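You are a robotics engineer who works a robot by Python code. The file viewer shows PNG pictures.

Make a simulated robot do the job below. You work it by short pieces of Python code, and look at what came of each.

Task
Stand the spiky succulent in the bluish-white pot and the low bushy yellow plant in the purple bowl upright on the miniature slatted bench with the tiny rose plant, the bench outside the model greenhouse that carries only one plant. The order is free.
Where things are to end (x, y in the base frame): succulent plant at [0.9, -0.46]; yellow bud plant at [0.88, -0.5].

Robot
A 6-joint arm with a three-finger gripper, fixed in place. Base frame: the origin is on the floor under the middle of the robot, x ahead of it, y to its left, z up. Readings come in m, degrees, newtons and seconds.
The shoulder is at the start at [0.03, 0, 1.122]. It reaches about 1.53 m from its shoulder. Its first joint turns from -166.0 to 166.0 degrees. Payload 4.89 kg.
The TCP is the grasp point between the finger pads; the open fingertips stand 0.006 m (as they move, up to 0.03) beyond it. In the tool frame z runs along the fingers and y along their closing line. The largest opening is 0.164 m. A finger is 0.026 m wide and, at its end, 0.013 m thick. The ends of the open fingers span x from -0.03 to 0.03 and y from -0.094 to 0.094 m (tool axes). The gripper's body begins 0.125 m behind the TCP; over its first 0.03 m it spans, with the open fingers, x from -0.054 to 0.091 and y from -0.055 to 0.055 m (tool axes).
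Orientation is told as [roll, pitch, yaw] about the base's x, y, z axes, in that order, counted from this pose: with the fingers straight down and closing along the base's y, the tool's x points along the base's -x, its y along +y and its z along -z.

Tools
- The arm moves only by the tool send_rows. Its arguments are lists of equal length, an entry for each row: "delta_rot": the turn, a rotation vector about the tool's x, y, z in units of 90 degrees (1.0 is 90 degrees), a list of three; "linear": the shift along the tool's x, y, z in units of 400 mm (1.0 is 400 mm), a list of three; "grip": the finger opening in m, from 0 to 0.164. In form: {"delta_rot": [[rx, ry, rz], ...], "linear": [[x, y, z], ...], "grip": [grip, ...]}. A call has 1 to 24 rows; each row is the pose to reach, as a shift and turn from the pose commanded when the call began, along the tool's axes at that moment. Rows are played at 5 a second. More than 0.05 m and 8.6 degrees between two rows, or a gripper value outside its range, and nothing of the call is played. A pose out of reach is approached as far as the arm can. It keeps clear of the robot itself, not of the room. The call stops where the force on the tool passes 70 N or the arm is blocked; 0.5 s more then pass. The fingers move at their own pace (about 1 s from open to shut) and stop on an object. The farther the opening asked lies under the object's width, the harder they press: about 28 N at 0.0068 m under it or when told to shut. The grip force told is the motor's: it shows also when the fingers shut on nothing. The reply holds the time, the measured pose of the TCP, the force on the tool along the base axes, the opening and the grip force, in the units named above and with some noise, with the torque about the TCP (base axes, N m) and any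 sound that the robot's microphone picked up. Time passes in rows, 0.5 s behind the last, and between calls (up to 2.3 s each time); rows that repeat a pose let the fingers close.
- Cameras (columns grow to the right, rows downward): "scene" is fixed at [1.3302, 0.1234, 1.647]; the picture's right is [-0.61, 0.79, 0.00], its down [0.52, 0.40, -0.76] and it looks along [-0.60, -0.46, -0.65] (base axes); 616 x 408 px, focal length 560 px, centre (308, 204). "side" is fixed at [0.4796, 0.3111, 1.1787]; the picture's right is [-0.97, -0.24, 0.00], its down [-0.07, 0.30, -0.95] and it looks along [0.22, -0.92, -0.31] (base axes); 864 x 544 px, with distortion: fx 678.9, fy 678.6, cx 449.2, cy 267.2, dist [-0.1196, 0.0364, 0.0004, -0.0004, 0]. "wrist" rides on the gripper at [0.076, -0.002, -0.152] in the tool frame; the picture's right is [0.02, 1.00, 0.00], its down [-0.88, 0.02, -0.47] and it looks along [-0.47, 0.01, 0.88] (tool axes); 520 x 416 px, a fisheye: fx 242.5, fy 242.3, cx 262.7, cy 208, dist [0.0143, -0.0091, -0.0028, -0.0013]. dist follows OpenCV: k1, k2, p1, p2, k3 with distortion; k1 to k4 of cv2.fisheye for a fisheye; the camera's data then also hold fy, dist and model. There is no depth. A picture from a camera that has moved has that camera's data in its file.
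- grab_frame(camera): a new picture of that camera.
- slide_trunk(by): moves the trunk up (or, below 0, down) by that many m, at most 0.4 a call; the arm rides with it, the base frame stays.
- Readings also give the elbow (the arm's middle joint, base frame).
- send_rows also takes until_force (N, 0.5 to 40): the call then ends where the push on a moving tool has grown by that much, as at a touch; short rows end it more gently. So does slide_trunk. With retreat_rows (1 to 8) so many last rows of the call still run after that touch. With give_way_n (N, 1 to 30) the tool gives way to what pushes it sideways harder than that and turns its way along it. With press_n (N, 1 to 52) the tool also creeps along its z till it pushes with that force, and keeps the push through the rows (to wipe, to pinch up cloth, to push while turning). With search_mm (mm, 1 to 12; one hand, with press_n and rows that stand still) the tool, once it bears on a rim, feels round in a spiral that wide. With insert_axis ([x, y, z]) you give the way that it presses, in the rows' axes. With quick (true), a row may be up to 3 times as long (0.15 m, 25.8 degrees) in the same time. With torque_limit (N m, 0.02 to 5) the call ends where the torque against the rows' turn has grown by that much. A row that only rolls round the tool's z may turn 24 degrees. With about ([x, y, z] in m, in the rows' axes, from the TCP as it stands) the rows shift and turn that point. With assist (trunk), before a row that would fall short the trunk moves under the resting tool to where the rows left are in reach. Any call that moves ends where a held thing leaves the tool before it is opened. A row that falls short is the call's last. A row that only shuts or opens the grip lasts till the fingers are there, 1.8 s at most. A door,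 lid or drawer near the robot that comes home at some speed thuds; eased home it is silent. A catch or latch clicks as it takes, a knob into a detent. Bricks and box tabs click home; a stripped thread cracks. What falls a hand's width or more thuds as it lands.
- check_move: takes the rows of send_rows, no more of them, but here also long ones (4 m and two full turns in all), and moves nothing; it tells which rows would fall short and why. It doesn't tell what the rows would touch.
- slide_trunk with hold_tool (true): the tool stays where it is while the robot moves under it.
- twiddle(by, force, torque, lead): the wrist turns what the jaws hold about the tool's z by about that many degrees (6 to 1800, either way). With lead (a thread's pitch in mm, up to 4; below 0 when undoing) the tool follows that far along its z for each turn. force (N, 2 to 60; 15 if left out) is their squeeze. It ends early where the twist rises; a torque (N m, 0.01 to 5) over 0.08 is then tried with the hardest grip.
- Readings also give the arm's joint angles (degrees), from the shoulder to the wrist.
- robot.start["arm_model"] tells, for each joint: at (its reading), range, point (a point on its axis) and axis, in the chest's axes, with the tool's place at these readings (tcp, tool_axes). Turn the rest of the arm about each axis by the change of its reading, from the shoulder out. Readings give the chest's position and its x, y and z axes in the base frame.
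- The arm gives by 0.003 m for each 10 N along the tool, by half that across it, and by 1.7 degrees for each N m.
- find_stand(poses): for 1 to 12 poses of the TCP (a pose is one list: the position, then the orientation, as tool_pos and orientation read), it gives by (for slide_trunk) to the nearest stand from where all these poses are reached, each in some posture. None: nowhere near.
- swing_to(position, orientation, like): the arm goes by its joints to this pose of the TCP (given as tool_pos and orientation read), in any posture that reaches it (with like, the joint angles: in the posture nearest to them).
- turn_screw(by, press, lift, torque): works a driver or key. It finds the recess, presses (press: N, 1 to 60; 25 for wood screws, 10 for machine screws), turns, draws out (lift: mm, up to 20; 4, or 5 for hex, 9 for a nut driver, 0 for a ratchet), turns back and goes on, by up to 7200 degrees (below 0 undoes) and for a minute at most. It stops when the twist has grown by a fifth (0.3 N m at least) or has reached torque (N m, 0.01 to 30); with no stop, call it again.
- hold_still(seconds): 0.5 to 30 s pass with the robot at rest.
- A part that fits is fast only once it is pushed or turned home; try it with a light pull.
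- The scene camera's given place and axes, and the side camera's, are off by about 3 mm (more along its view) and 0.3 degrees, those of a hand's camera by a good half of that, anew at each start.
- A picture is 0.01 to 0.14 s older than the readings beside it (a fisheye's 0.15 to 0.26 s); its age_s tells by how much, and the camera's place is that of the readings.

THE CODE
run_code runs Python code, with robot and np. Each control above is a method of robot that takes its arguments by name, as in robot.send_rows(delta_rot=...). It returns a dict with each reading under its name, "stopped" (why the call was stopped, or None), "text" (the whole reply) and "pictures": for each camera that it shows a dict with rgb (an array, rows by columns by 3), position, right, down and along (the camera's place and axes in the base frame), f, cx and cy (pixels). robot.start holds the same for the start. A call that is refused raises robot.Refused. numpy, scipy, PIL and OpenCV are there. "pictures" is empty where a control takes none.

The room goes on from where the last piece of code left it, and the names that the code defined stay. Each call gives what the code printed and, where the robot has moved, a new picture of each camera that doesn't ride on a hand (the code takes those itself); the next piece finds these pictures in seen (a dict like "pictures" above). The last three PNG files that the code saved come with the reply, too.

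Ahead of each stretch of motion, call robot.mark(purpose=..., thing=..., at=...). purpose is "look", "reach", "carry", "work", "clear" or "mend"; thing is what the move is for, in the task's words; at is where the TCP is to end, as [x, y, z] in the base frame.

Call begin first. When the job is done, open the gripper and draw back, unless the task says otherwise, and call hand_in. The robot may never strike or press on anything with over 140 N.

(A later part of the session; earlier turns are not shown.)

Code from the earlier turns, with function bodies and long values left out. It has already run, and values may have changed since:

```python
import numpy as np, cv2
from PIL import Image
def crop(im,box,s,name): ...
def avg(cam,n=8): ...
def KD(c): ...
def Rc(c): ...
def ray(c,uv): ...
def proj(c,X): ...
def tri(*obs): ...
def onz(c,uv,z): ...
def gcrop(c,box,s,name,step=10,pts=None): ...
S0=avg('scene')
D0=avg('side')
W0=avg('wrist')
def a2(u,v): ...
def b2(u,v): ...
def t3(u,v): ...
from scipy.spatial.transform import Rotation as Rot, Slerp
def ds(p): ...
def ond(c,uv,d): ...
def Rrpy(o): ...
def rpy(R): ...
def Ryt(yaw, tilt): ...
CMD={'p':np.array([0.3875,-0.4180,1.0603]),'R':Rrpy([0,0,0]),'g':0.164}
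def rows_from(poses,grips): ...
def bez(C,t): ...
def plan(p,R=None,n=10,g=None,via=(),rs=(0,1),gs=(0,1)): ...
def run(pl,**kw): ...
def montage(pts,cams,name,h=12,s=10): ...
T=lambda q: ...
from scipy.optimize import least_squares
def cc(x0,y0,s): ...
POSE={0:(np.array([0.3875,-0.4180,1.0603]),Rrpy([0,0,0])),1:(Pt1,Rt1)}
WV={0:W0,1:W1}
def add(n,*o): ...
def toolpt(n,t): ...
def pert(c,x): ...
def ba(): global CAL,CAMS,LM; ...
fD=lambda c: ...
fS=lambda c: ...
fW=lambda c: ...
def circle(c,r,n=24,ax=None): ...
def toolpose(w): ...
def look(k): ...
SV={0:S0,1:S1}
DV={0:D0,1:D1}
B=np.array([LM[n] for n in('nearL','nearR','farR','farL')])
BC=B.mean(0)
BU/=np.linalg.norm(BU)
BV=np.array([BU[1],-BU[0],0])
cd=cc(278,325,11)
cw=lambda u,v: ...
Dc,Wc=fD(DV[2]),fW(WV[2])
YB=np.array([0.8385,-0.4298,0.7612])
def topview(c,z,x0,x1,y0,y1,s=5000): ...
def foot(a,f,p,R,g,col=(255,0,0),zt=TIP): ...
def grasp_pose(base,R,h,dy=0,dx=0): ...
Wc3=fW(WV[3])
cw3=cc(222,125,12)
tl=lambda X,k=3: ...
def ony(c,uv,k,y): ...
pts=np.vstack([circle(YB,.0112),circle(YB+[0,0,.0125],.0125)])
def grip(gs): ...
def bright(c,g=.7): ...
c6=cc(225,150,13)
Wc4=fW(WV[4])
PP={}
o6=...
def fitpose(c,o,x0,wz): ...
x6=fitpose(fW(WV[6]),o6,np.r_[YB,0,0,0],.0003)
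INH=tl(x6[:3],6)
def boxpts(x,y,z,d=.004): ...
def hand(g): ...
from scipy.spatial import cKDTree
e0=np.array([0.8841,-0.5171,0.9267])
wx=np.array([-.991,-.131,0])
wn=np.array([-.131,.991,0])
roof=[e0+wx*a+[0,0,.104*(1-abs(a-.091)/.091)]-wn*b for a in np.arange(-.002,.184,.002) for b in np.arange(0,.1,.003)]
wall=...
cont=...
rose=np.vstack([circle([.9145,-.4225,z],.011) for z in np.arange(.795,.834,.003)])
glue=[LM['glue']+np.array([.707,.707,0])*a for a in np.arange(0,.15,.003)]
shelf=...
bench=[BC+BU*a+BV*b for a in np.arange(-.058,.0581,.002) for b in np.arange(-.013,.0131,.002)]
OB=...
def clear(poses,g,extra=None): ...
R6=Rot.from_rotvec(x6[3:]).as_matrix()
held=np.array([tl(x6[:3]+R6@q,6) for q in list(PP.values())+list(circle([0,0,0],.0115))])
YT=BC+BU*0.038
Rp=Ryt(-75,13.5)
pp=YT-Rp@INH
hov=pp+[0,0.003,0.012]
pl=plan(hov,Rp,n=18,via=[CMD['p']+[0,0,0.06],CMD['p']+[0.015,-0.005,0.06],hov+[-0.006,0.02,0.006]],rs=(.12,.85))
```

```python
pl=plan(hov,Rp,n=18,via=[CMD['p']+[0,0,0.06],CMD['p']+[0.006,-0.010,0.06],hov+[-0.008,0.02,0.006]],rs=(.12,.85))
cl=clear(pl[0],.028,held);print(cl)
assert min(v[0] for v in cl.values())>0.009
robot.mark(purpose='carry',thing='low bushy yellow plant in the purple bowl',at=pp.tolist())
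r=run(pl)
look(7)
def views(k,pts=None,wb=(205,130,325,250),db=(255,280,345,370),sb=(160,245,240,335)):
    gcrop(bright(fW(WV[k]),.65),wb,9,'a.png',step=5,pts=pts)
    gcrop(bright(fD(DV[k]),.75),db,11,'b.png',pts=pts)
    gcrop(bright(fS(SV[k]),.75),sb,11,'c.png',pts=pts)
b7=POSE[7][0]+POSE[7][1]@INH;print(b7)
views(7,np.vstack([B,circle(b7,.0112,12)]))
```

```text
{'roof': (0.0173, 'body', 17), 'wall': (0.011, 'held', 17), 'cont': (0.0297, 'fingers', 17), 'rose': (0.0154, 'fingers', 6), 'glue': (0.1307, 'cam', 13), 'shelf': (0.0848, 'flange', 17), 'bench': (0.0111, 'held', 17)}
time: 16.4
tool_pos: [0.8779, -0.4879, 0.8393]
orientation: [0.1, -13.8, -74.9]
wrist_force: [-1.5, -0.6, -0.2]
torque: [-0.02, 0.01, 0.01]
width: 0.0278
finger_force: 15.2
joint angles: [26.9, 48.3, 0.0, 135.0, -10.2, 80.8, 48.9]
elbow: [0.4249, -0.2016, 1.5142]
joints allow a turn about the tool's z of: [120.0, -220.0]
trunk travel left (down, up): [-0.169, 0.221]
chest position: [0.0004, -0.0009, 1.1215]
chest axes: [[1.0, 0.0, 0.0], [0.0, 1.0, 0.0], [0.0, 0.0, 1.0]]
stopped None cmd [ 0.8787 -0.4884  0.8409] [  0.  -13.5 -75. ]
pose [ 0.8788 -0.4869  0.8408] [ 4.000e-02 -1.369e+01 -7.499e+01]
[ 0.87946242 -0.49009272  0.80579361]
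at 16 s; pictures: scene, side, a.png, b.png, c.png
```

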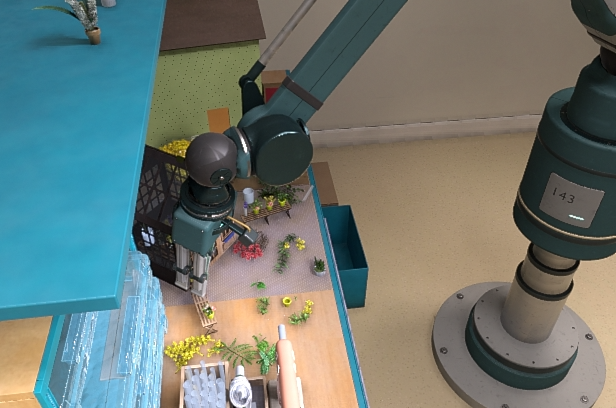

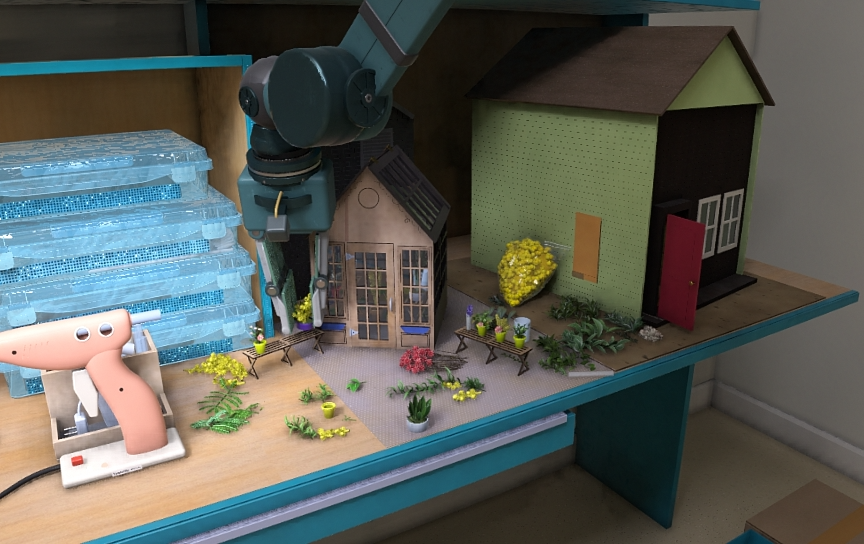

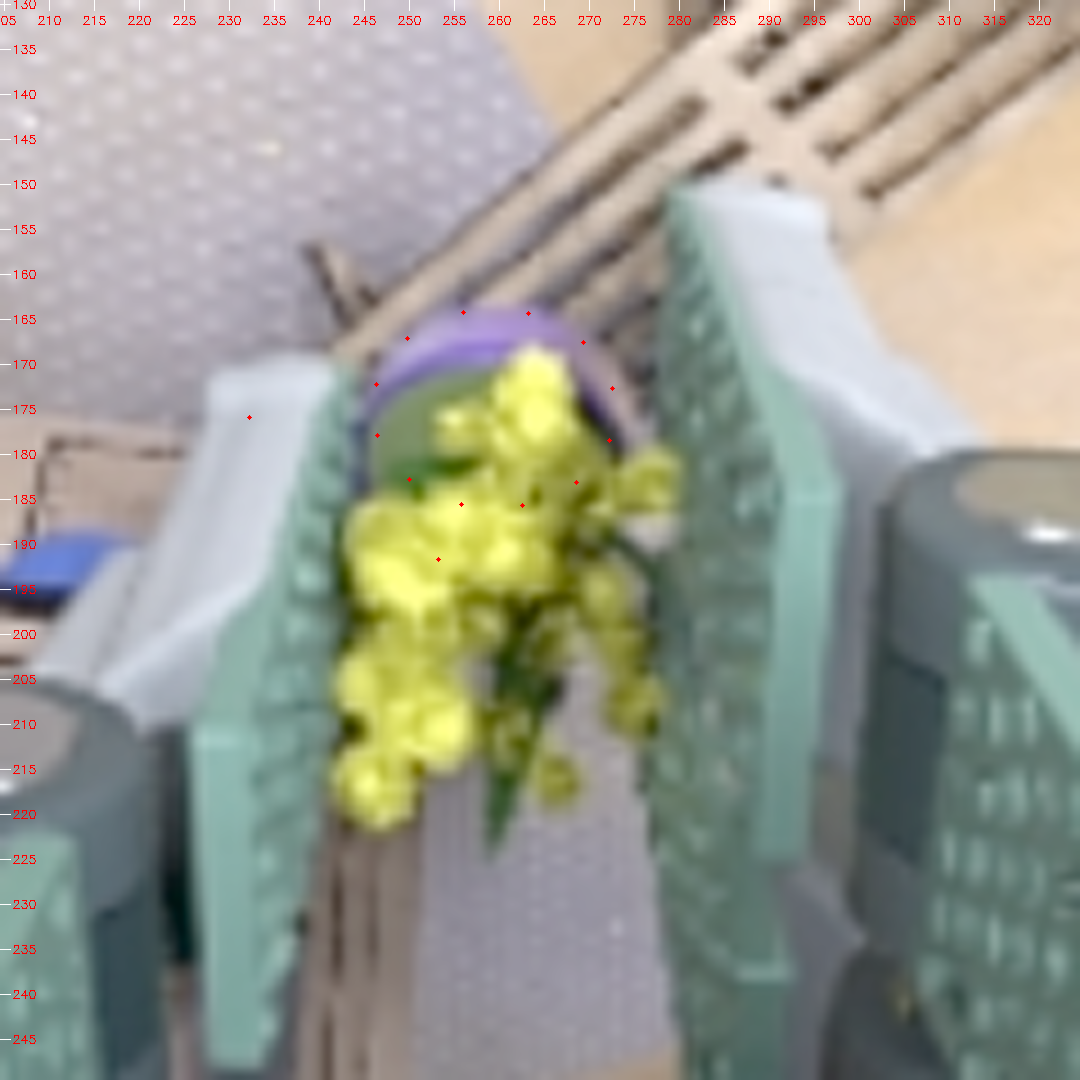

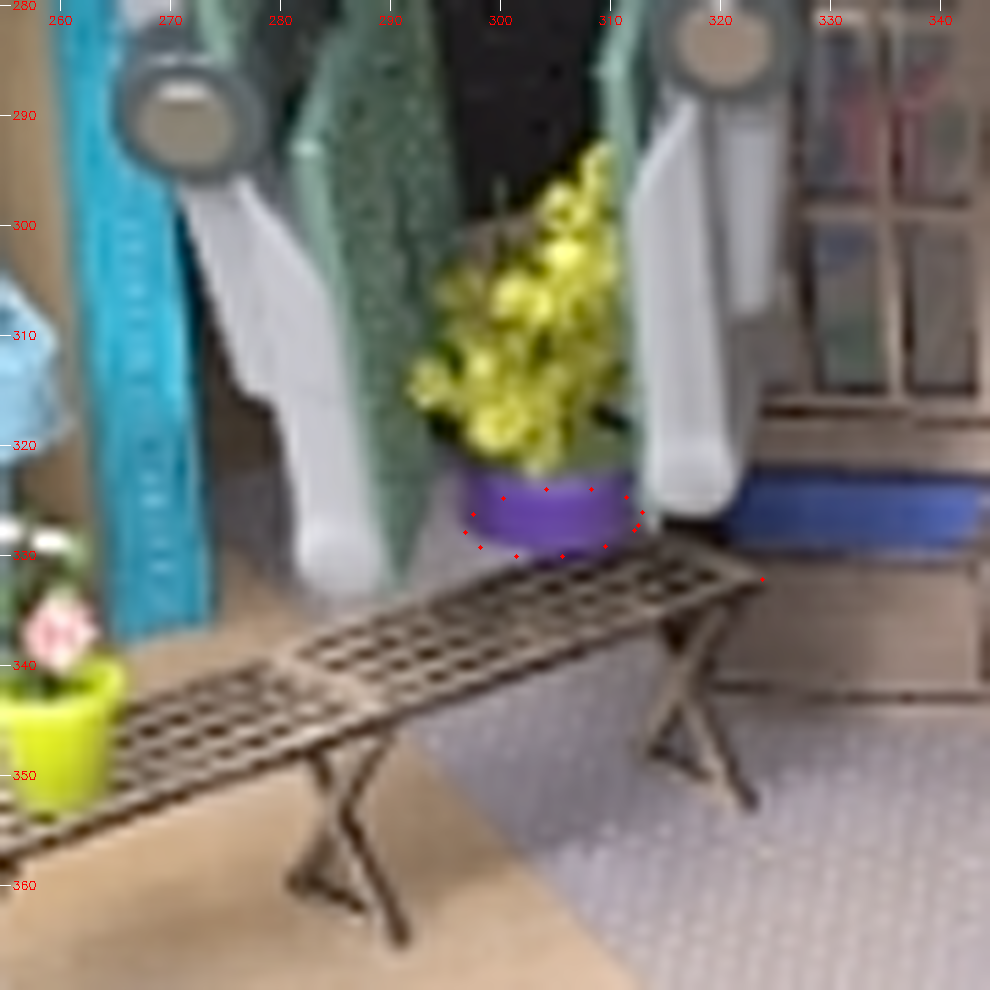

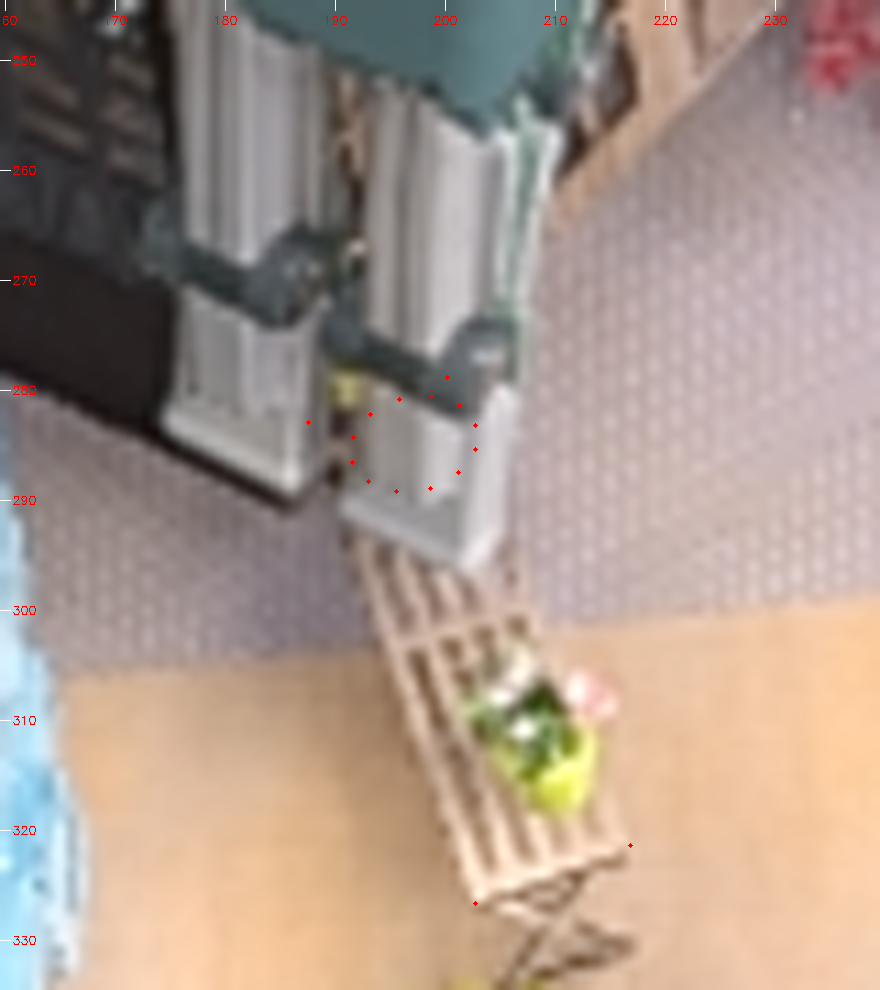

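```python
Wc7,Dc7=fW(WV[7]),fD(DV[7]);c7=cc(205,130,9);d7=cc(255,280,11)
R7=POSE[7][1]@POSE[6][1].T@R6
for n in PP:print(n,((proj(Dc7,b7+R7@PP[n])[0]-[255,280]+.5)*11).round())
ow={'green left':(492,860),'yel top':(375,790),'yel right top':(412,580),'yel right low':(535,400),'yel front':(650,483),'yel left':(637,705),'yel leftmost':(555,780)}
od={'yel top':(600,165),'yel right top':(565,208),'yel front':(430,385),'green left':(500,178),'yel right low':(497,425)}
def f(x):
    R=Rot.from_rotvec(x[3:]).as_matrix()@R7
    return np.r_[np.ravel([proj(Wc7,x[:3]+R@PP[n])[0]-c7(*ow[n]) for n in ow]),np.ravel([proj(Dc7,x[:3]+R@PP[n])[0]-d7(*od[n]) for n in od])]
s=least_squares(f,np.r_[b7,0,0,0],x_scale=[.001]*3+[.02]*3,loss='soft_l1',f_scale=.5);print(s.x[:3],(Rot.from_rotvec(s.x[3:]).as_matrix()@R7)[:,2],R7[:,2],s.fun.round(1))
a,ff=topview(Wc7,BC[2],0.84,0.96,-0.53,-0.39,7000)
cv2.polylines(a,[np.array([ff(p) for p in B])],True,(255,0,0),1);cv2.polylines(a,[np.array([ff(p) for p in circle(YT,.0112)])],True,(255,0,0),1)
a2_,ff=topview(fW(WV[2]),BC[2],0.84,0.96,-0.53,-0.39,7000)
cv2.polylines(a2_,[np.array([ff(p) for p in B])],True,(255,0,0),1);cv2.polylines(a2_,[np.array([ff(p) for p in circle(YT,.0112)])],True,(255,0,0),1)
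Image.fromarray(np.hstack([a,a2_])).save('a.png')
gcrop(bright(Wc7),(0,0,520,416),3,'b.png',step=20)
```

```text
green left [564. 211.]
yel top [595. 171.]
yel right top [567. 259.]
yel right low [479. 385.]
yel front [430. 385.]
yel left [454. 286.]
yel leftmost [518. 262.]
[ 0.87919103 -0.48993229  0.80690307] [-0.08364425  0.03619851  0.99583799] [-0.08043347  0.01614561  0.99662921] [ 0.3  0.2  0.5 -0.6 -1.6  0.6  0.3 -0.7 -1.   0.  -0.2  0.1  0.2  0.3
 -0.7 -0.   0.1  4.3  0.  -0.4  5.4  2.1 -1.5 -3.9]
at 16 s; pictures: a.png, b.png
```

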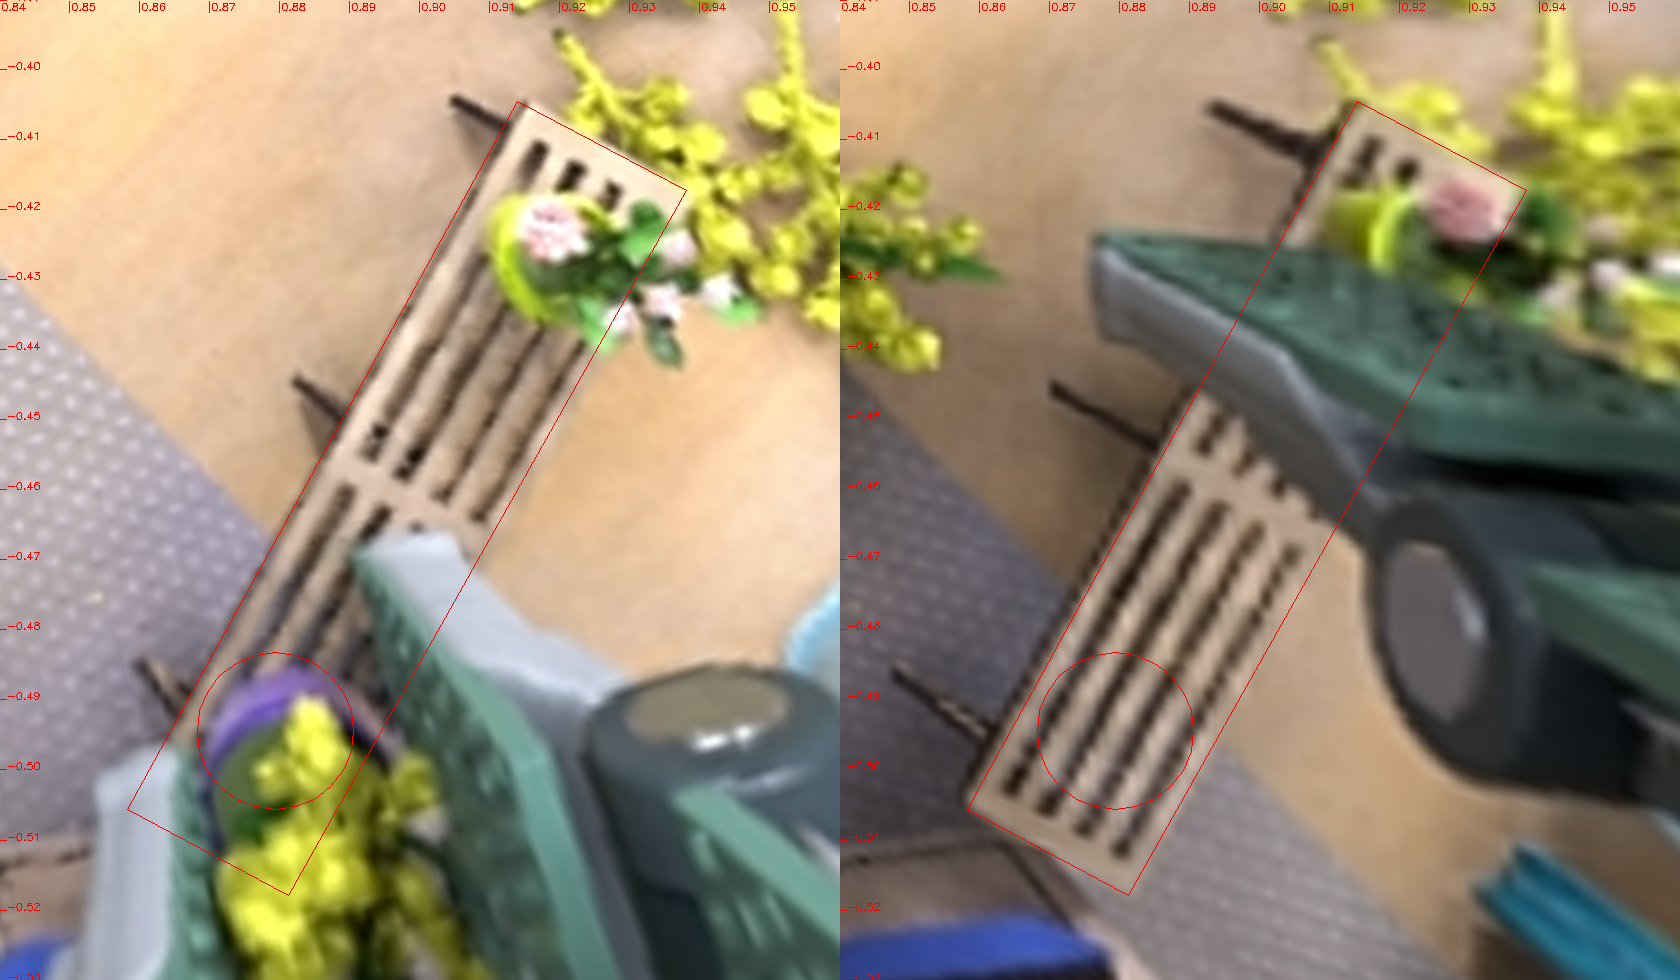

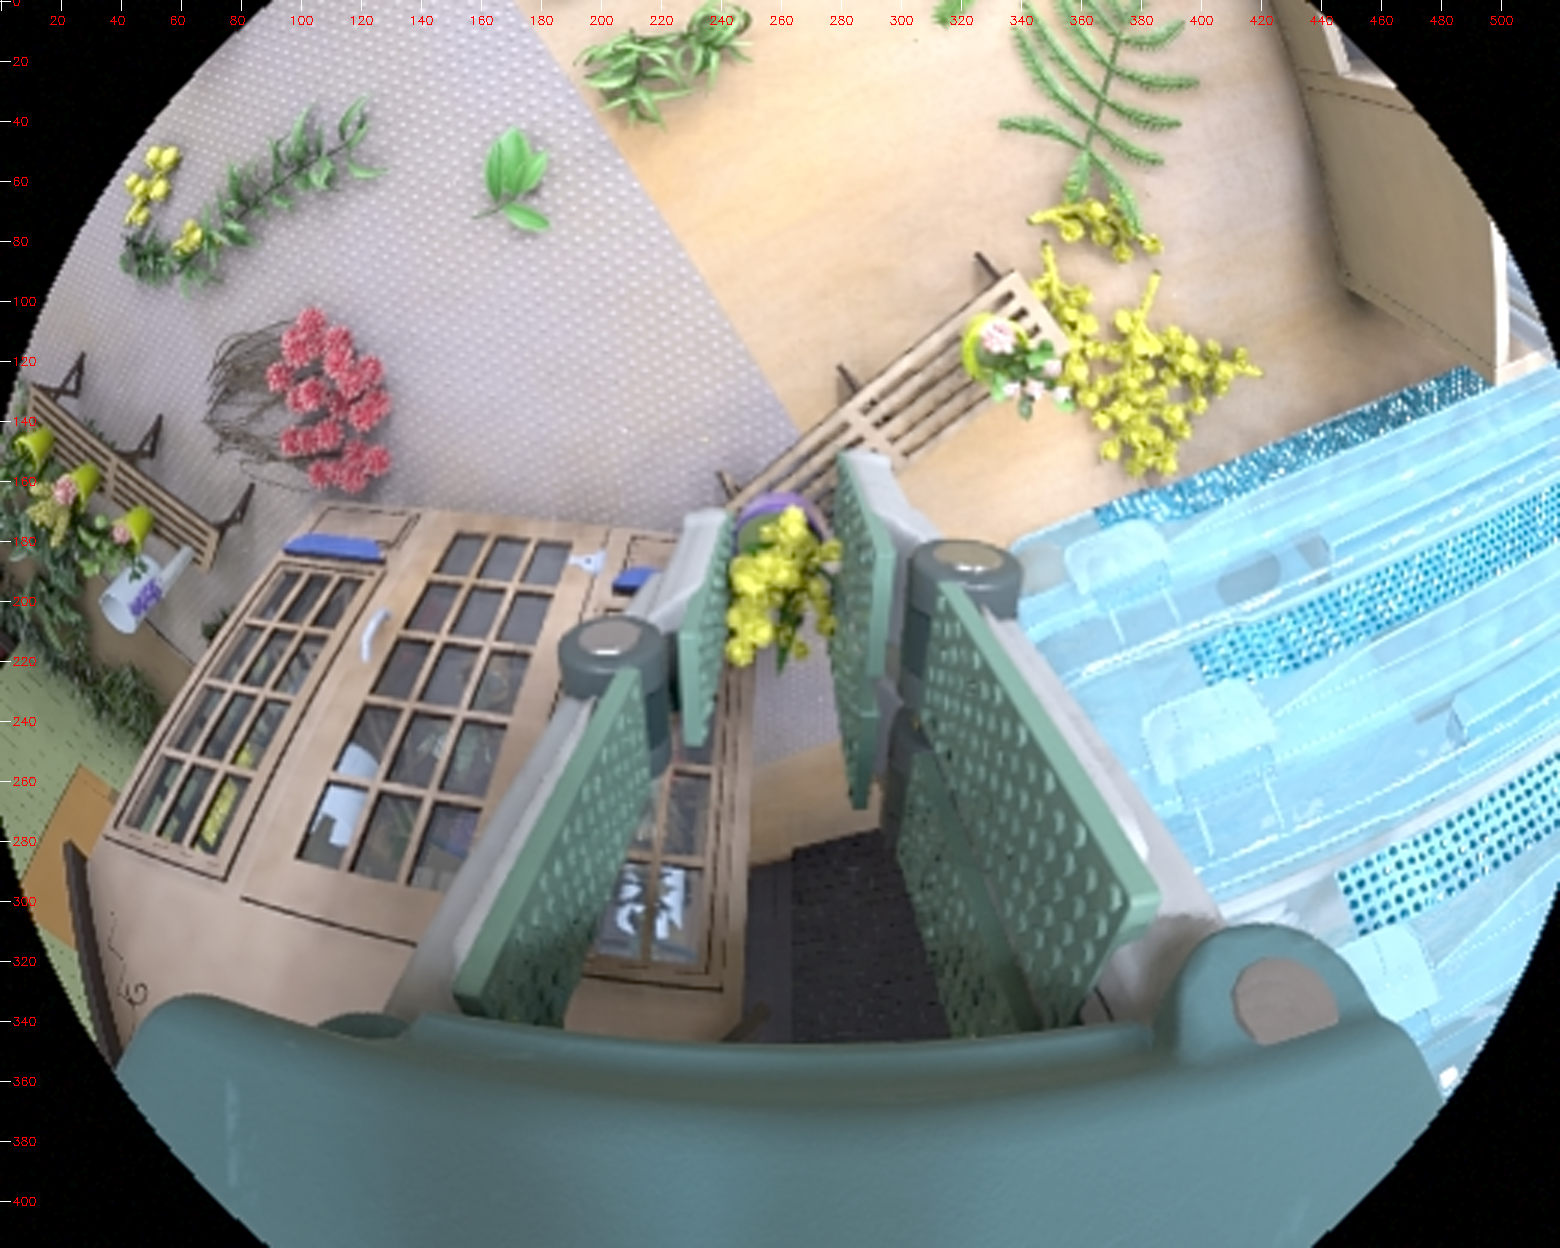

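```python
b7=np.array([0.8793,-0.4900,0.8064]);INH=tl(b7,7)
def cmd_for(base,Rcmd,k,inh):
    dR=Rcmd@CMD['R'].T;Ract=dR@POSE[k][1];pact=base-Ract@inh
    return CMD['p']+pact-POSE[k][0],pact,Ract
Rp=Ryt(-74,12.2)
pc,pa,Ra=cmd_for(YT+[0.0003,-0.0001,0.0009],Rp,7,INH)
print(pc,pa,clear([(pa,Ra)],.036,held))
print('corner above bench',(pa+Ra@[.03,.02,.028])[2]-BC[2])
poses,gr=plan(pc+[0,0,0.002],Rp,n=6,via=[pc+[0,0,0.008]])
poses=poses[:-1]+[(pc+[0,0,dz],Rp) for dz in(0.002,0.0013,0.0007,0.0002,-0.0003,-0.0007)]
robot.mark(purpose='carry',thing='low bushy yellow plant in the purple bowl',at=pc.tolist())
off7=CMD['p']-POSE[7][0]
r=run((poses,[CMD['g']]*len(poses)),until_force=1.5)
look(8)
b8=POSE[8][0]+POSE[8][1]@INH;print(b8)
views(8,np.vstack([B,circle(YT,.0112,12)]))
```

```text
[ 0.87920173 -0.49369951  0.82936762] [ 0.87926042 -0.49222051  0.82927413] {'roof': (0.0098, 'sidebox', 0), 'wall': (0.0081, 'held', 0), 'cont': (0.0244, 'fingers', 0), 'rose': (0.0215, 'fingers', 0), 'glue': (0.1382, 'cam', 0), 'shelf': (0.0925, 'flange', 0), 'bench': (0.0002, 'held', 0)}
corner above bench 0.0016260761360843423
time: 18.8
tool_pos: [0.8789, -0.4936, 0.8281]
orientation: [-0.1, -12.0, -73.8]
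wrist_force: [0.1, 1.0, 0.2]
torque: [-0.02, 0.0, -0.03]
width: 0.0278
finger_force: 14.7
joint angles: [27.5, 49.5, 0.0, 135.1, -8.8, 81.7, 47.0]
elbow: [0.4281, -0.209, 1.5069]
joints allow a turn about the tool's z of: [120.0, -220.0]
trunk travel left (down, up): [-0.169, 0.221]
chest position: [0.0004, -0.0009, 1.1215]
chest axes: [[1.0, 0.0, 0.0], [0.0, 1.0, 0.0], [0.0, 0.0, 1.0]]
stopped None cmd [ 0.8792 -0.4937  0.8287] [  0.  -12.2 -74. ]
pose [ 0.8797 -0.4934  0.8283] [  0.   -12.08 -73.93]
[ 0.8800251  -0.49552488  0.79374153]
at 19 s; pictures: scene, side, a.png, b.png, c.png
```

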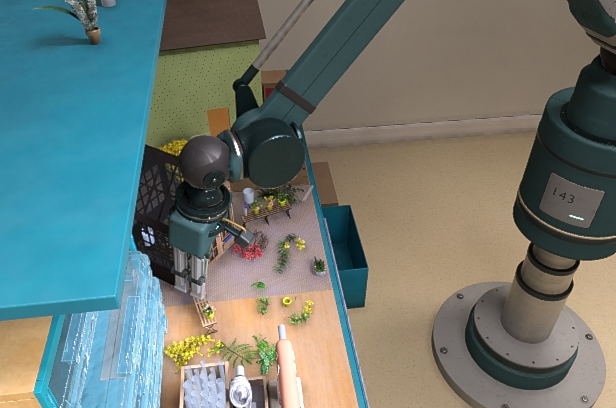

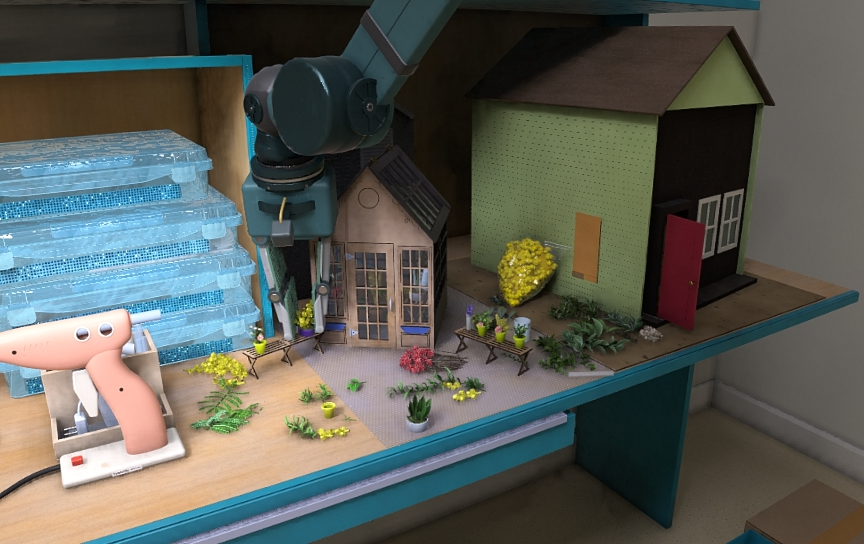

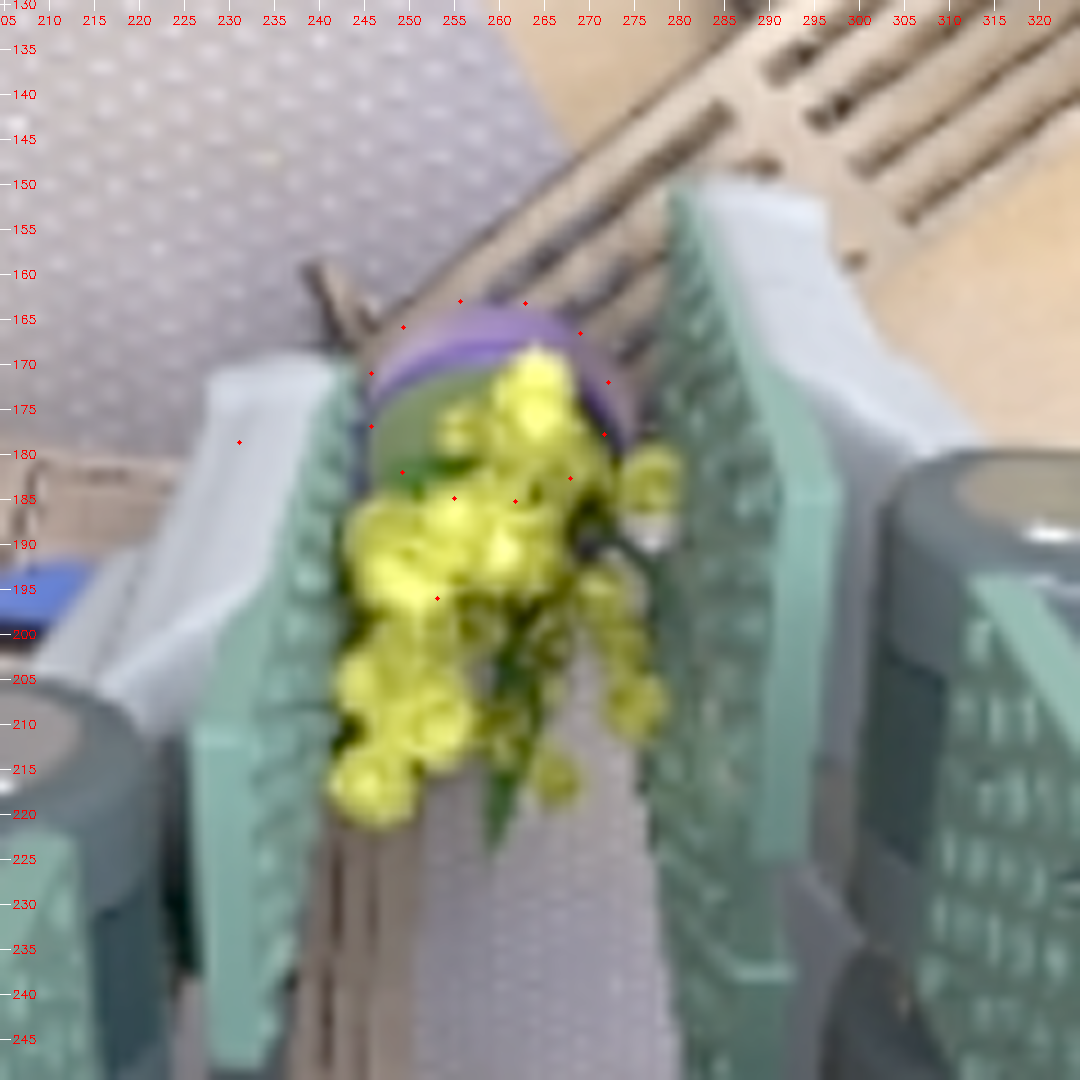

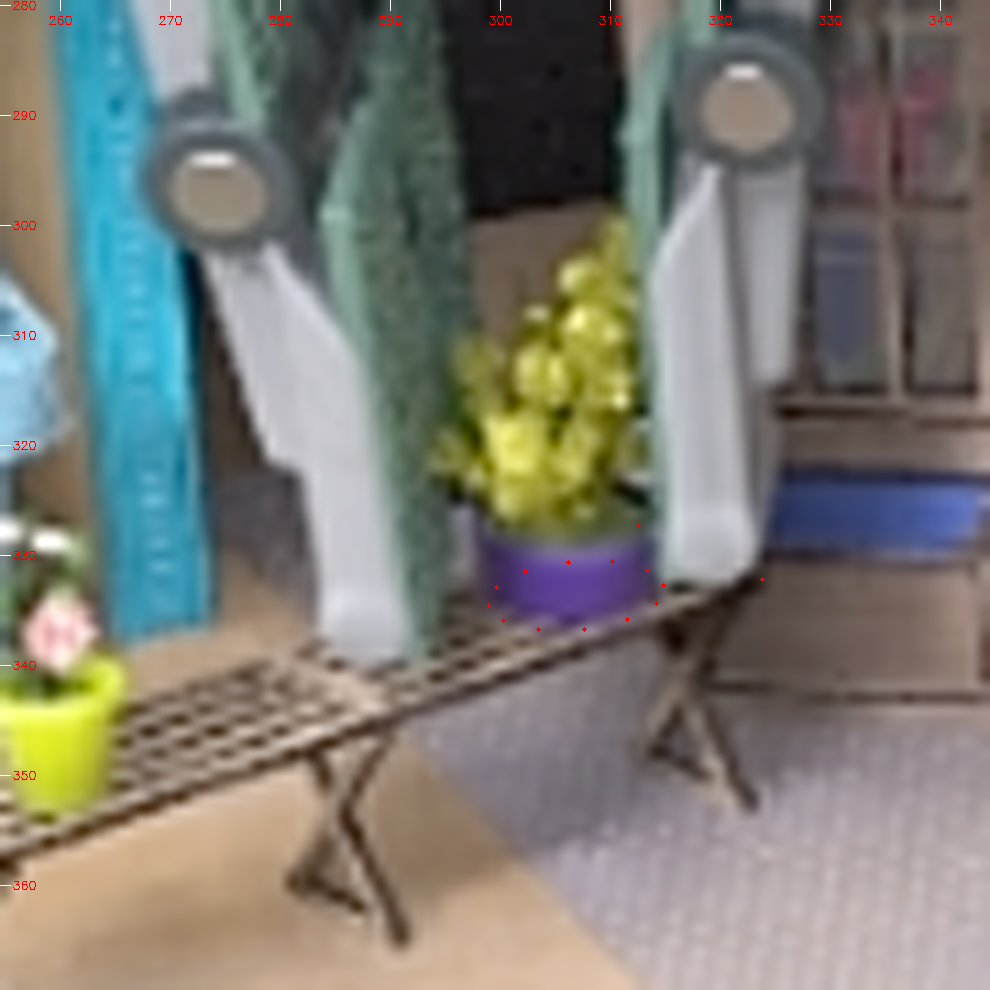

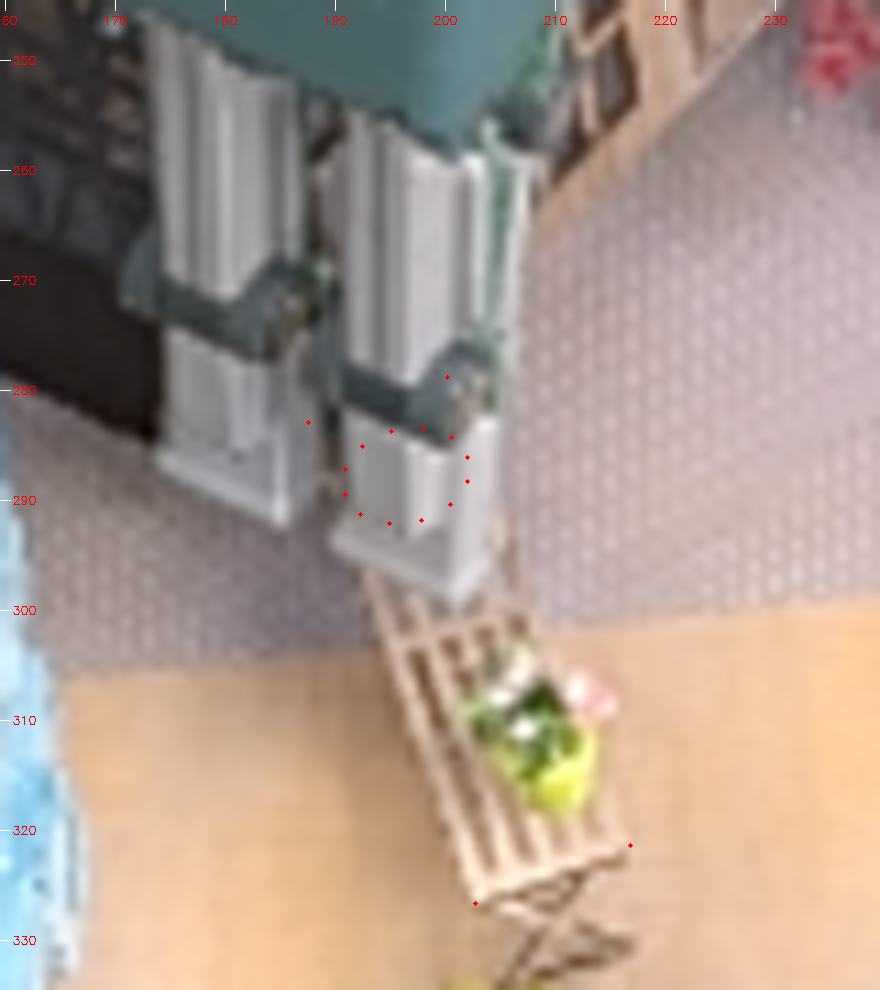

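```python
p0=CMD['p'].copy()
robot.mark(purpose='clear',thing='low bushy yellow plant in the purple bowl',at=(p0+[0,0,.001]).tolist())
r=run(([(p0,Rp),(p0,Rp),(p0+[0,0,.0005],Rp),(p0+[0,0,.001],Rp)],[0.027,0.031,0.035,0.039]))
look(9)
views(9,np.vstack([B,circle(YT,.0112,12)]))
```

```text
time: 20.6
tool_pos: [0.8785, -0.4938, 0.8296]
orientation: [-0.1, -12.0, -73.8]
wrist_force: [-0.6, 0.5, -0.3]
torque: [-0.01, 0.0, 0.01]
width: 0.0393
finger_force: 0.0
joint angles: [27.6, 49.5, 0.0, 135.0, -8.8, 81.7, 46.9]
elbow: [0.4281, -0.209, 1.5069]
joints allow a turn about the tool's z of: [120.0, -220.0]
trunk travel left (down, up): [-0.169, 0.221]
chest position: [0.0004, -0.0009, 1.1215]
chest axes: [[1.0, 0.0, 0.0], [0.0, 1.0, 0.0], [0.0, 0.0, 1.0]]
stopped None cmd [ 0.8792 -0.4937  0.8297] [  0.  -12.2 -74. ]
pose [ 0.8799 -0.4936  0.8283] [-5.000e-02 -1.200e+01 -7.382e+01]
at 21 s; pictures: scene, side, a.png, b.png, c.png
```

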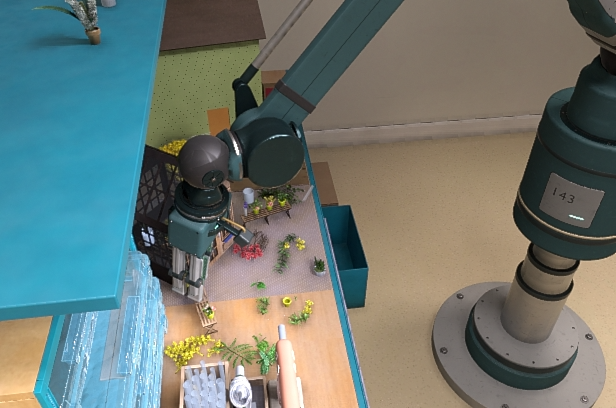

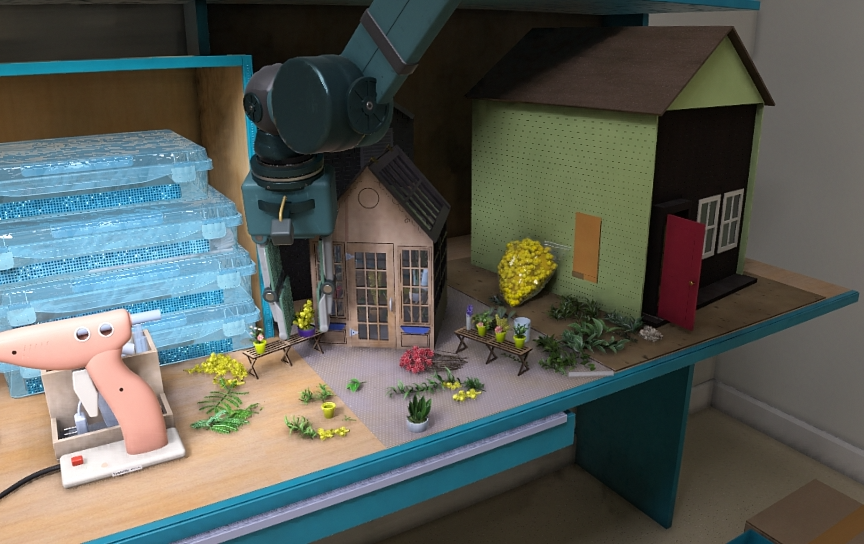

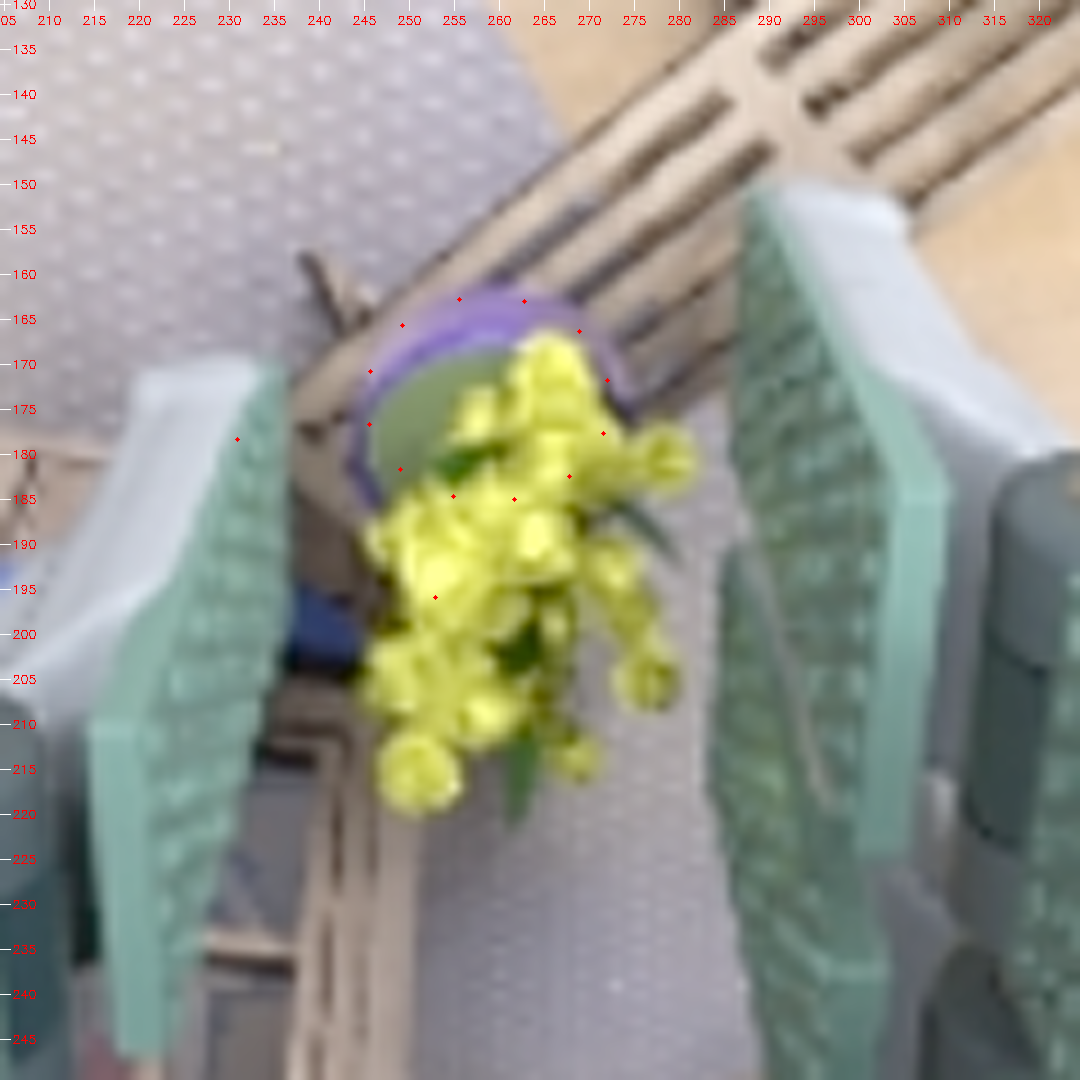

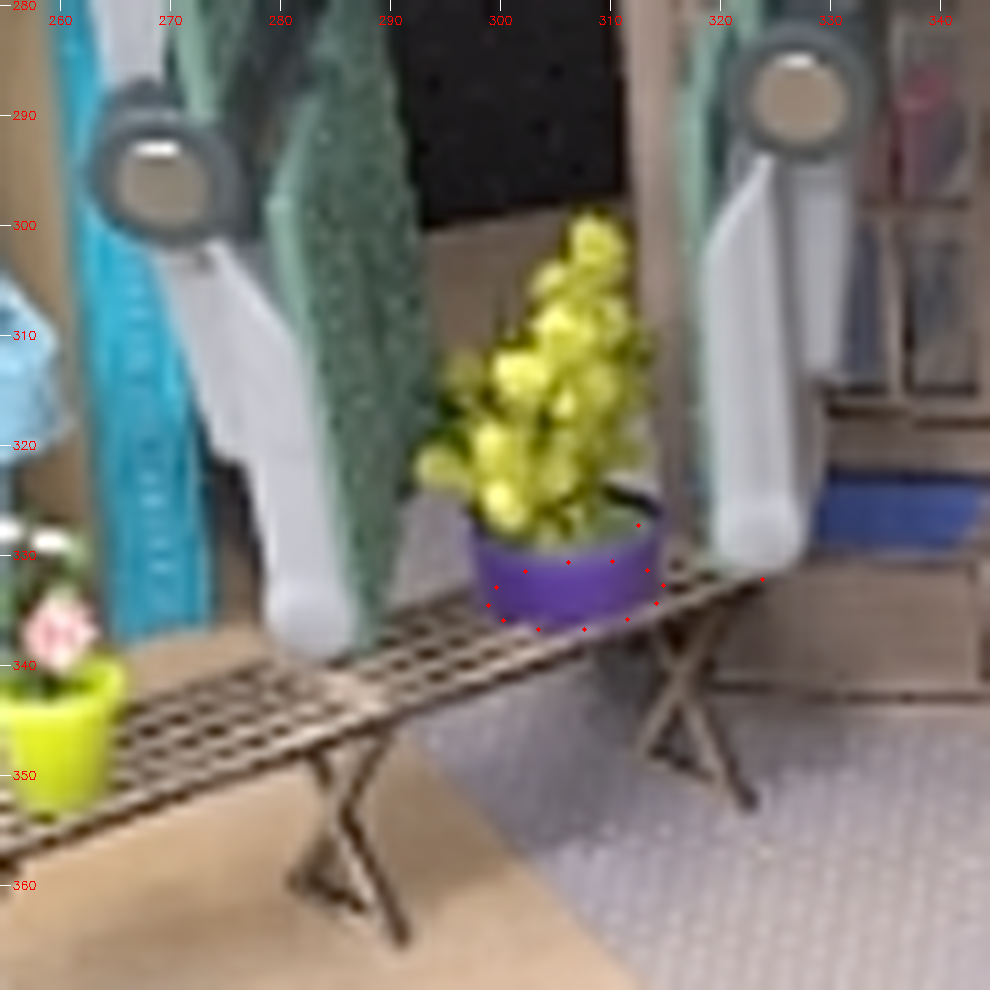

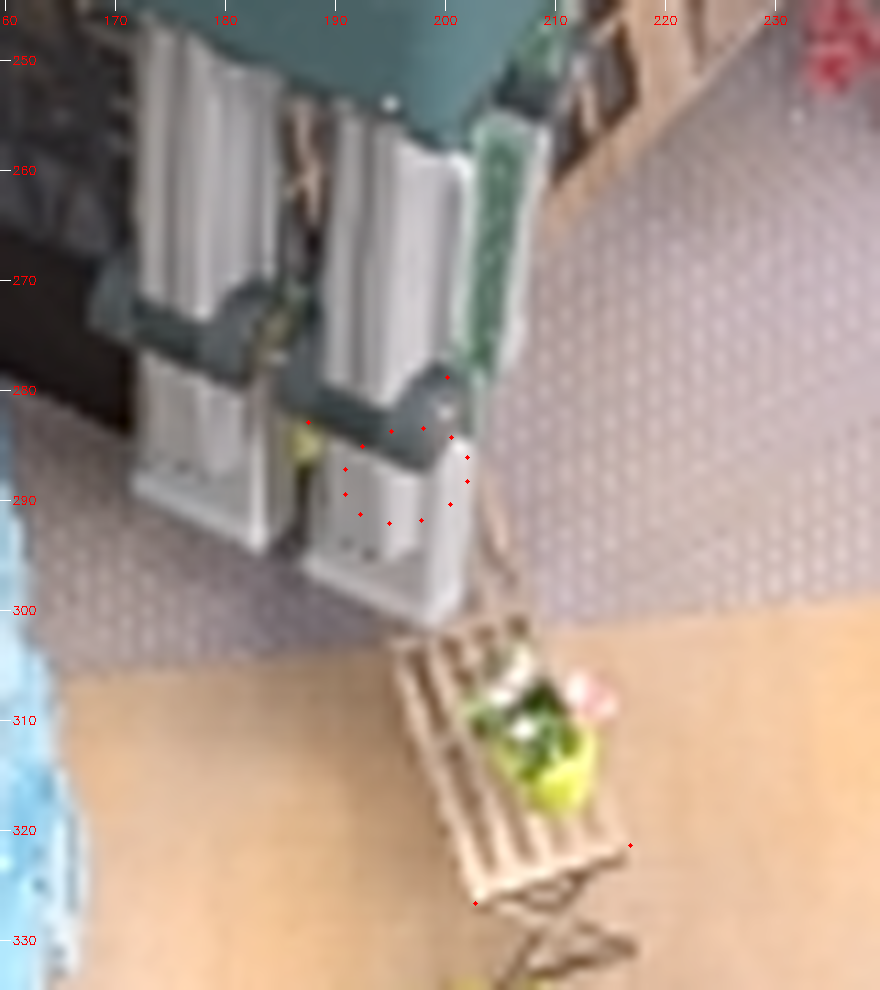

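```python
RC=np.array([0.916,-0.424,0.818])
cams=[fD(D0),fS(S0),fW(WV[1]),fW(WV[2]),fW(WV[7]),fW(WV[9])]
def sheet(X,cams,name,h=22,s=11,nc=3,pts=None):
    ims=[];org=[]
    for c in cams:
        u,v=proj(c,X)[0].round().astype(int);x0,y0=max(u-h,0),max(v-h,0);org.append((x0,y0))
        ims.append(gcrop(c,(x0,y0,x0+2*h,y0+2*h),s,None,10,pts))
    while len(ims)%nc:ims.append(ims[0]*0)
    Image.fromarray(np.vstack([np.hstack(ims[i:i+nc]) for i in range(0,len(ims),nc)])).save(name)
    T=2*h*s
    def ob(U,V):
        i=int(V//T)*nc+int(U//T);return cams[i],np.array([org[i][0]+(U%T+.5)/s-.5,org[i][1]+(V%T+.5)/s-.5])
    return ob
oR=sheet(RC,cams,'a.png')
SB=np.array([0.6745,-0.344,0.7612])
oS=sheet(SB+[0,0,.02],[fD(D0),fS(S0),fW(W0)],'b.png',pts=np.vstack([circle(SB,.0112,12),circle(SB+[0,0,.0125],.0122,12)]))
```

```text
at 21 s; pictures: a.png, b.png
```

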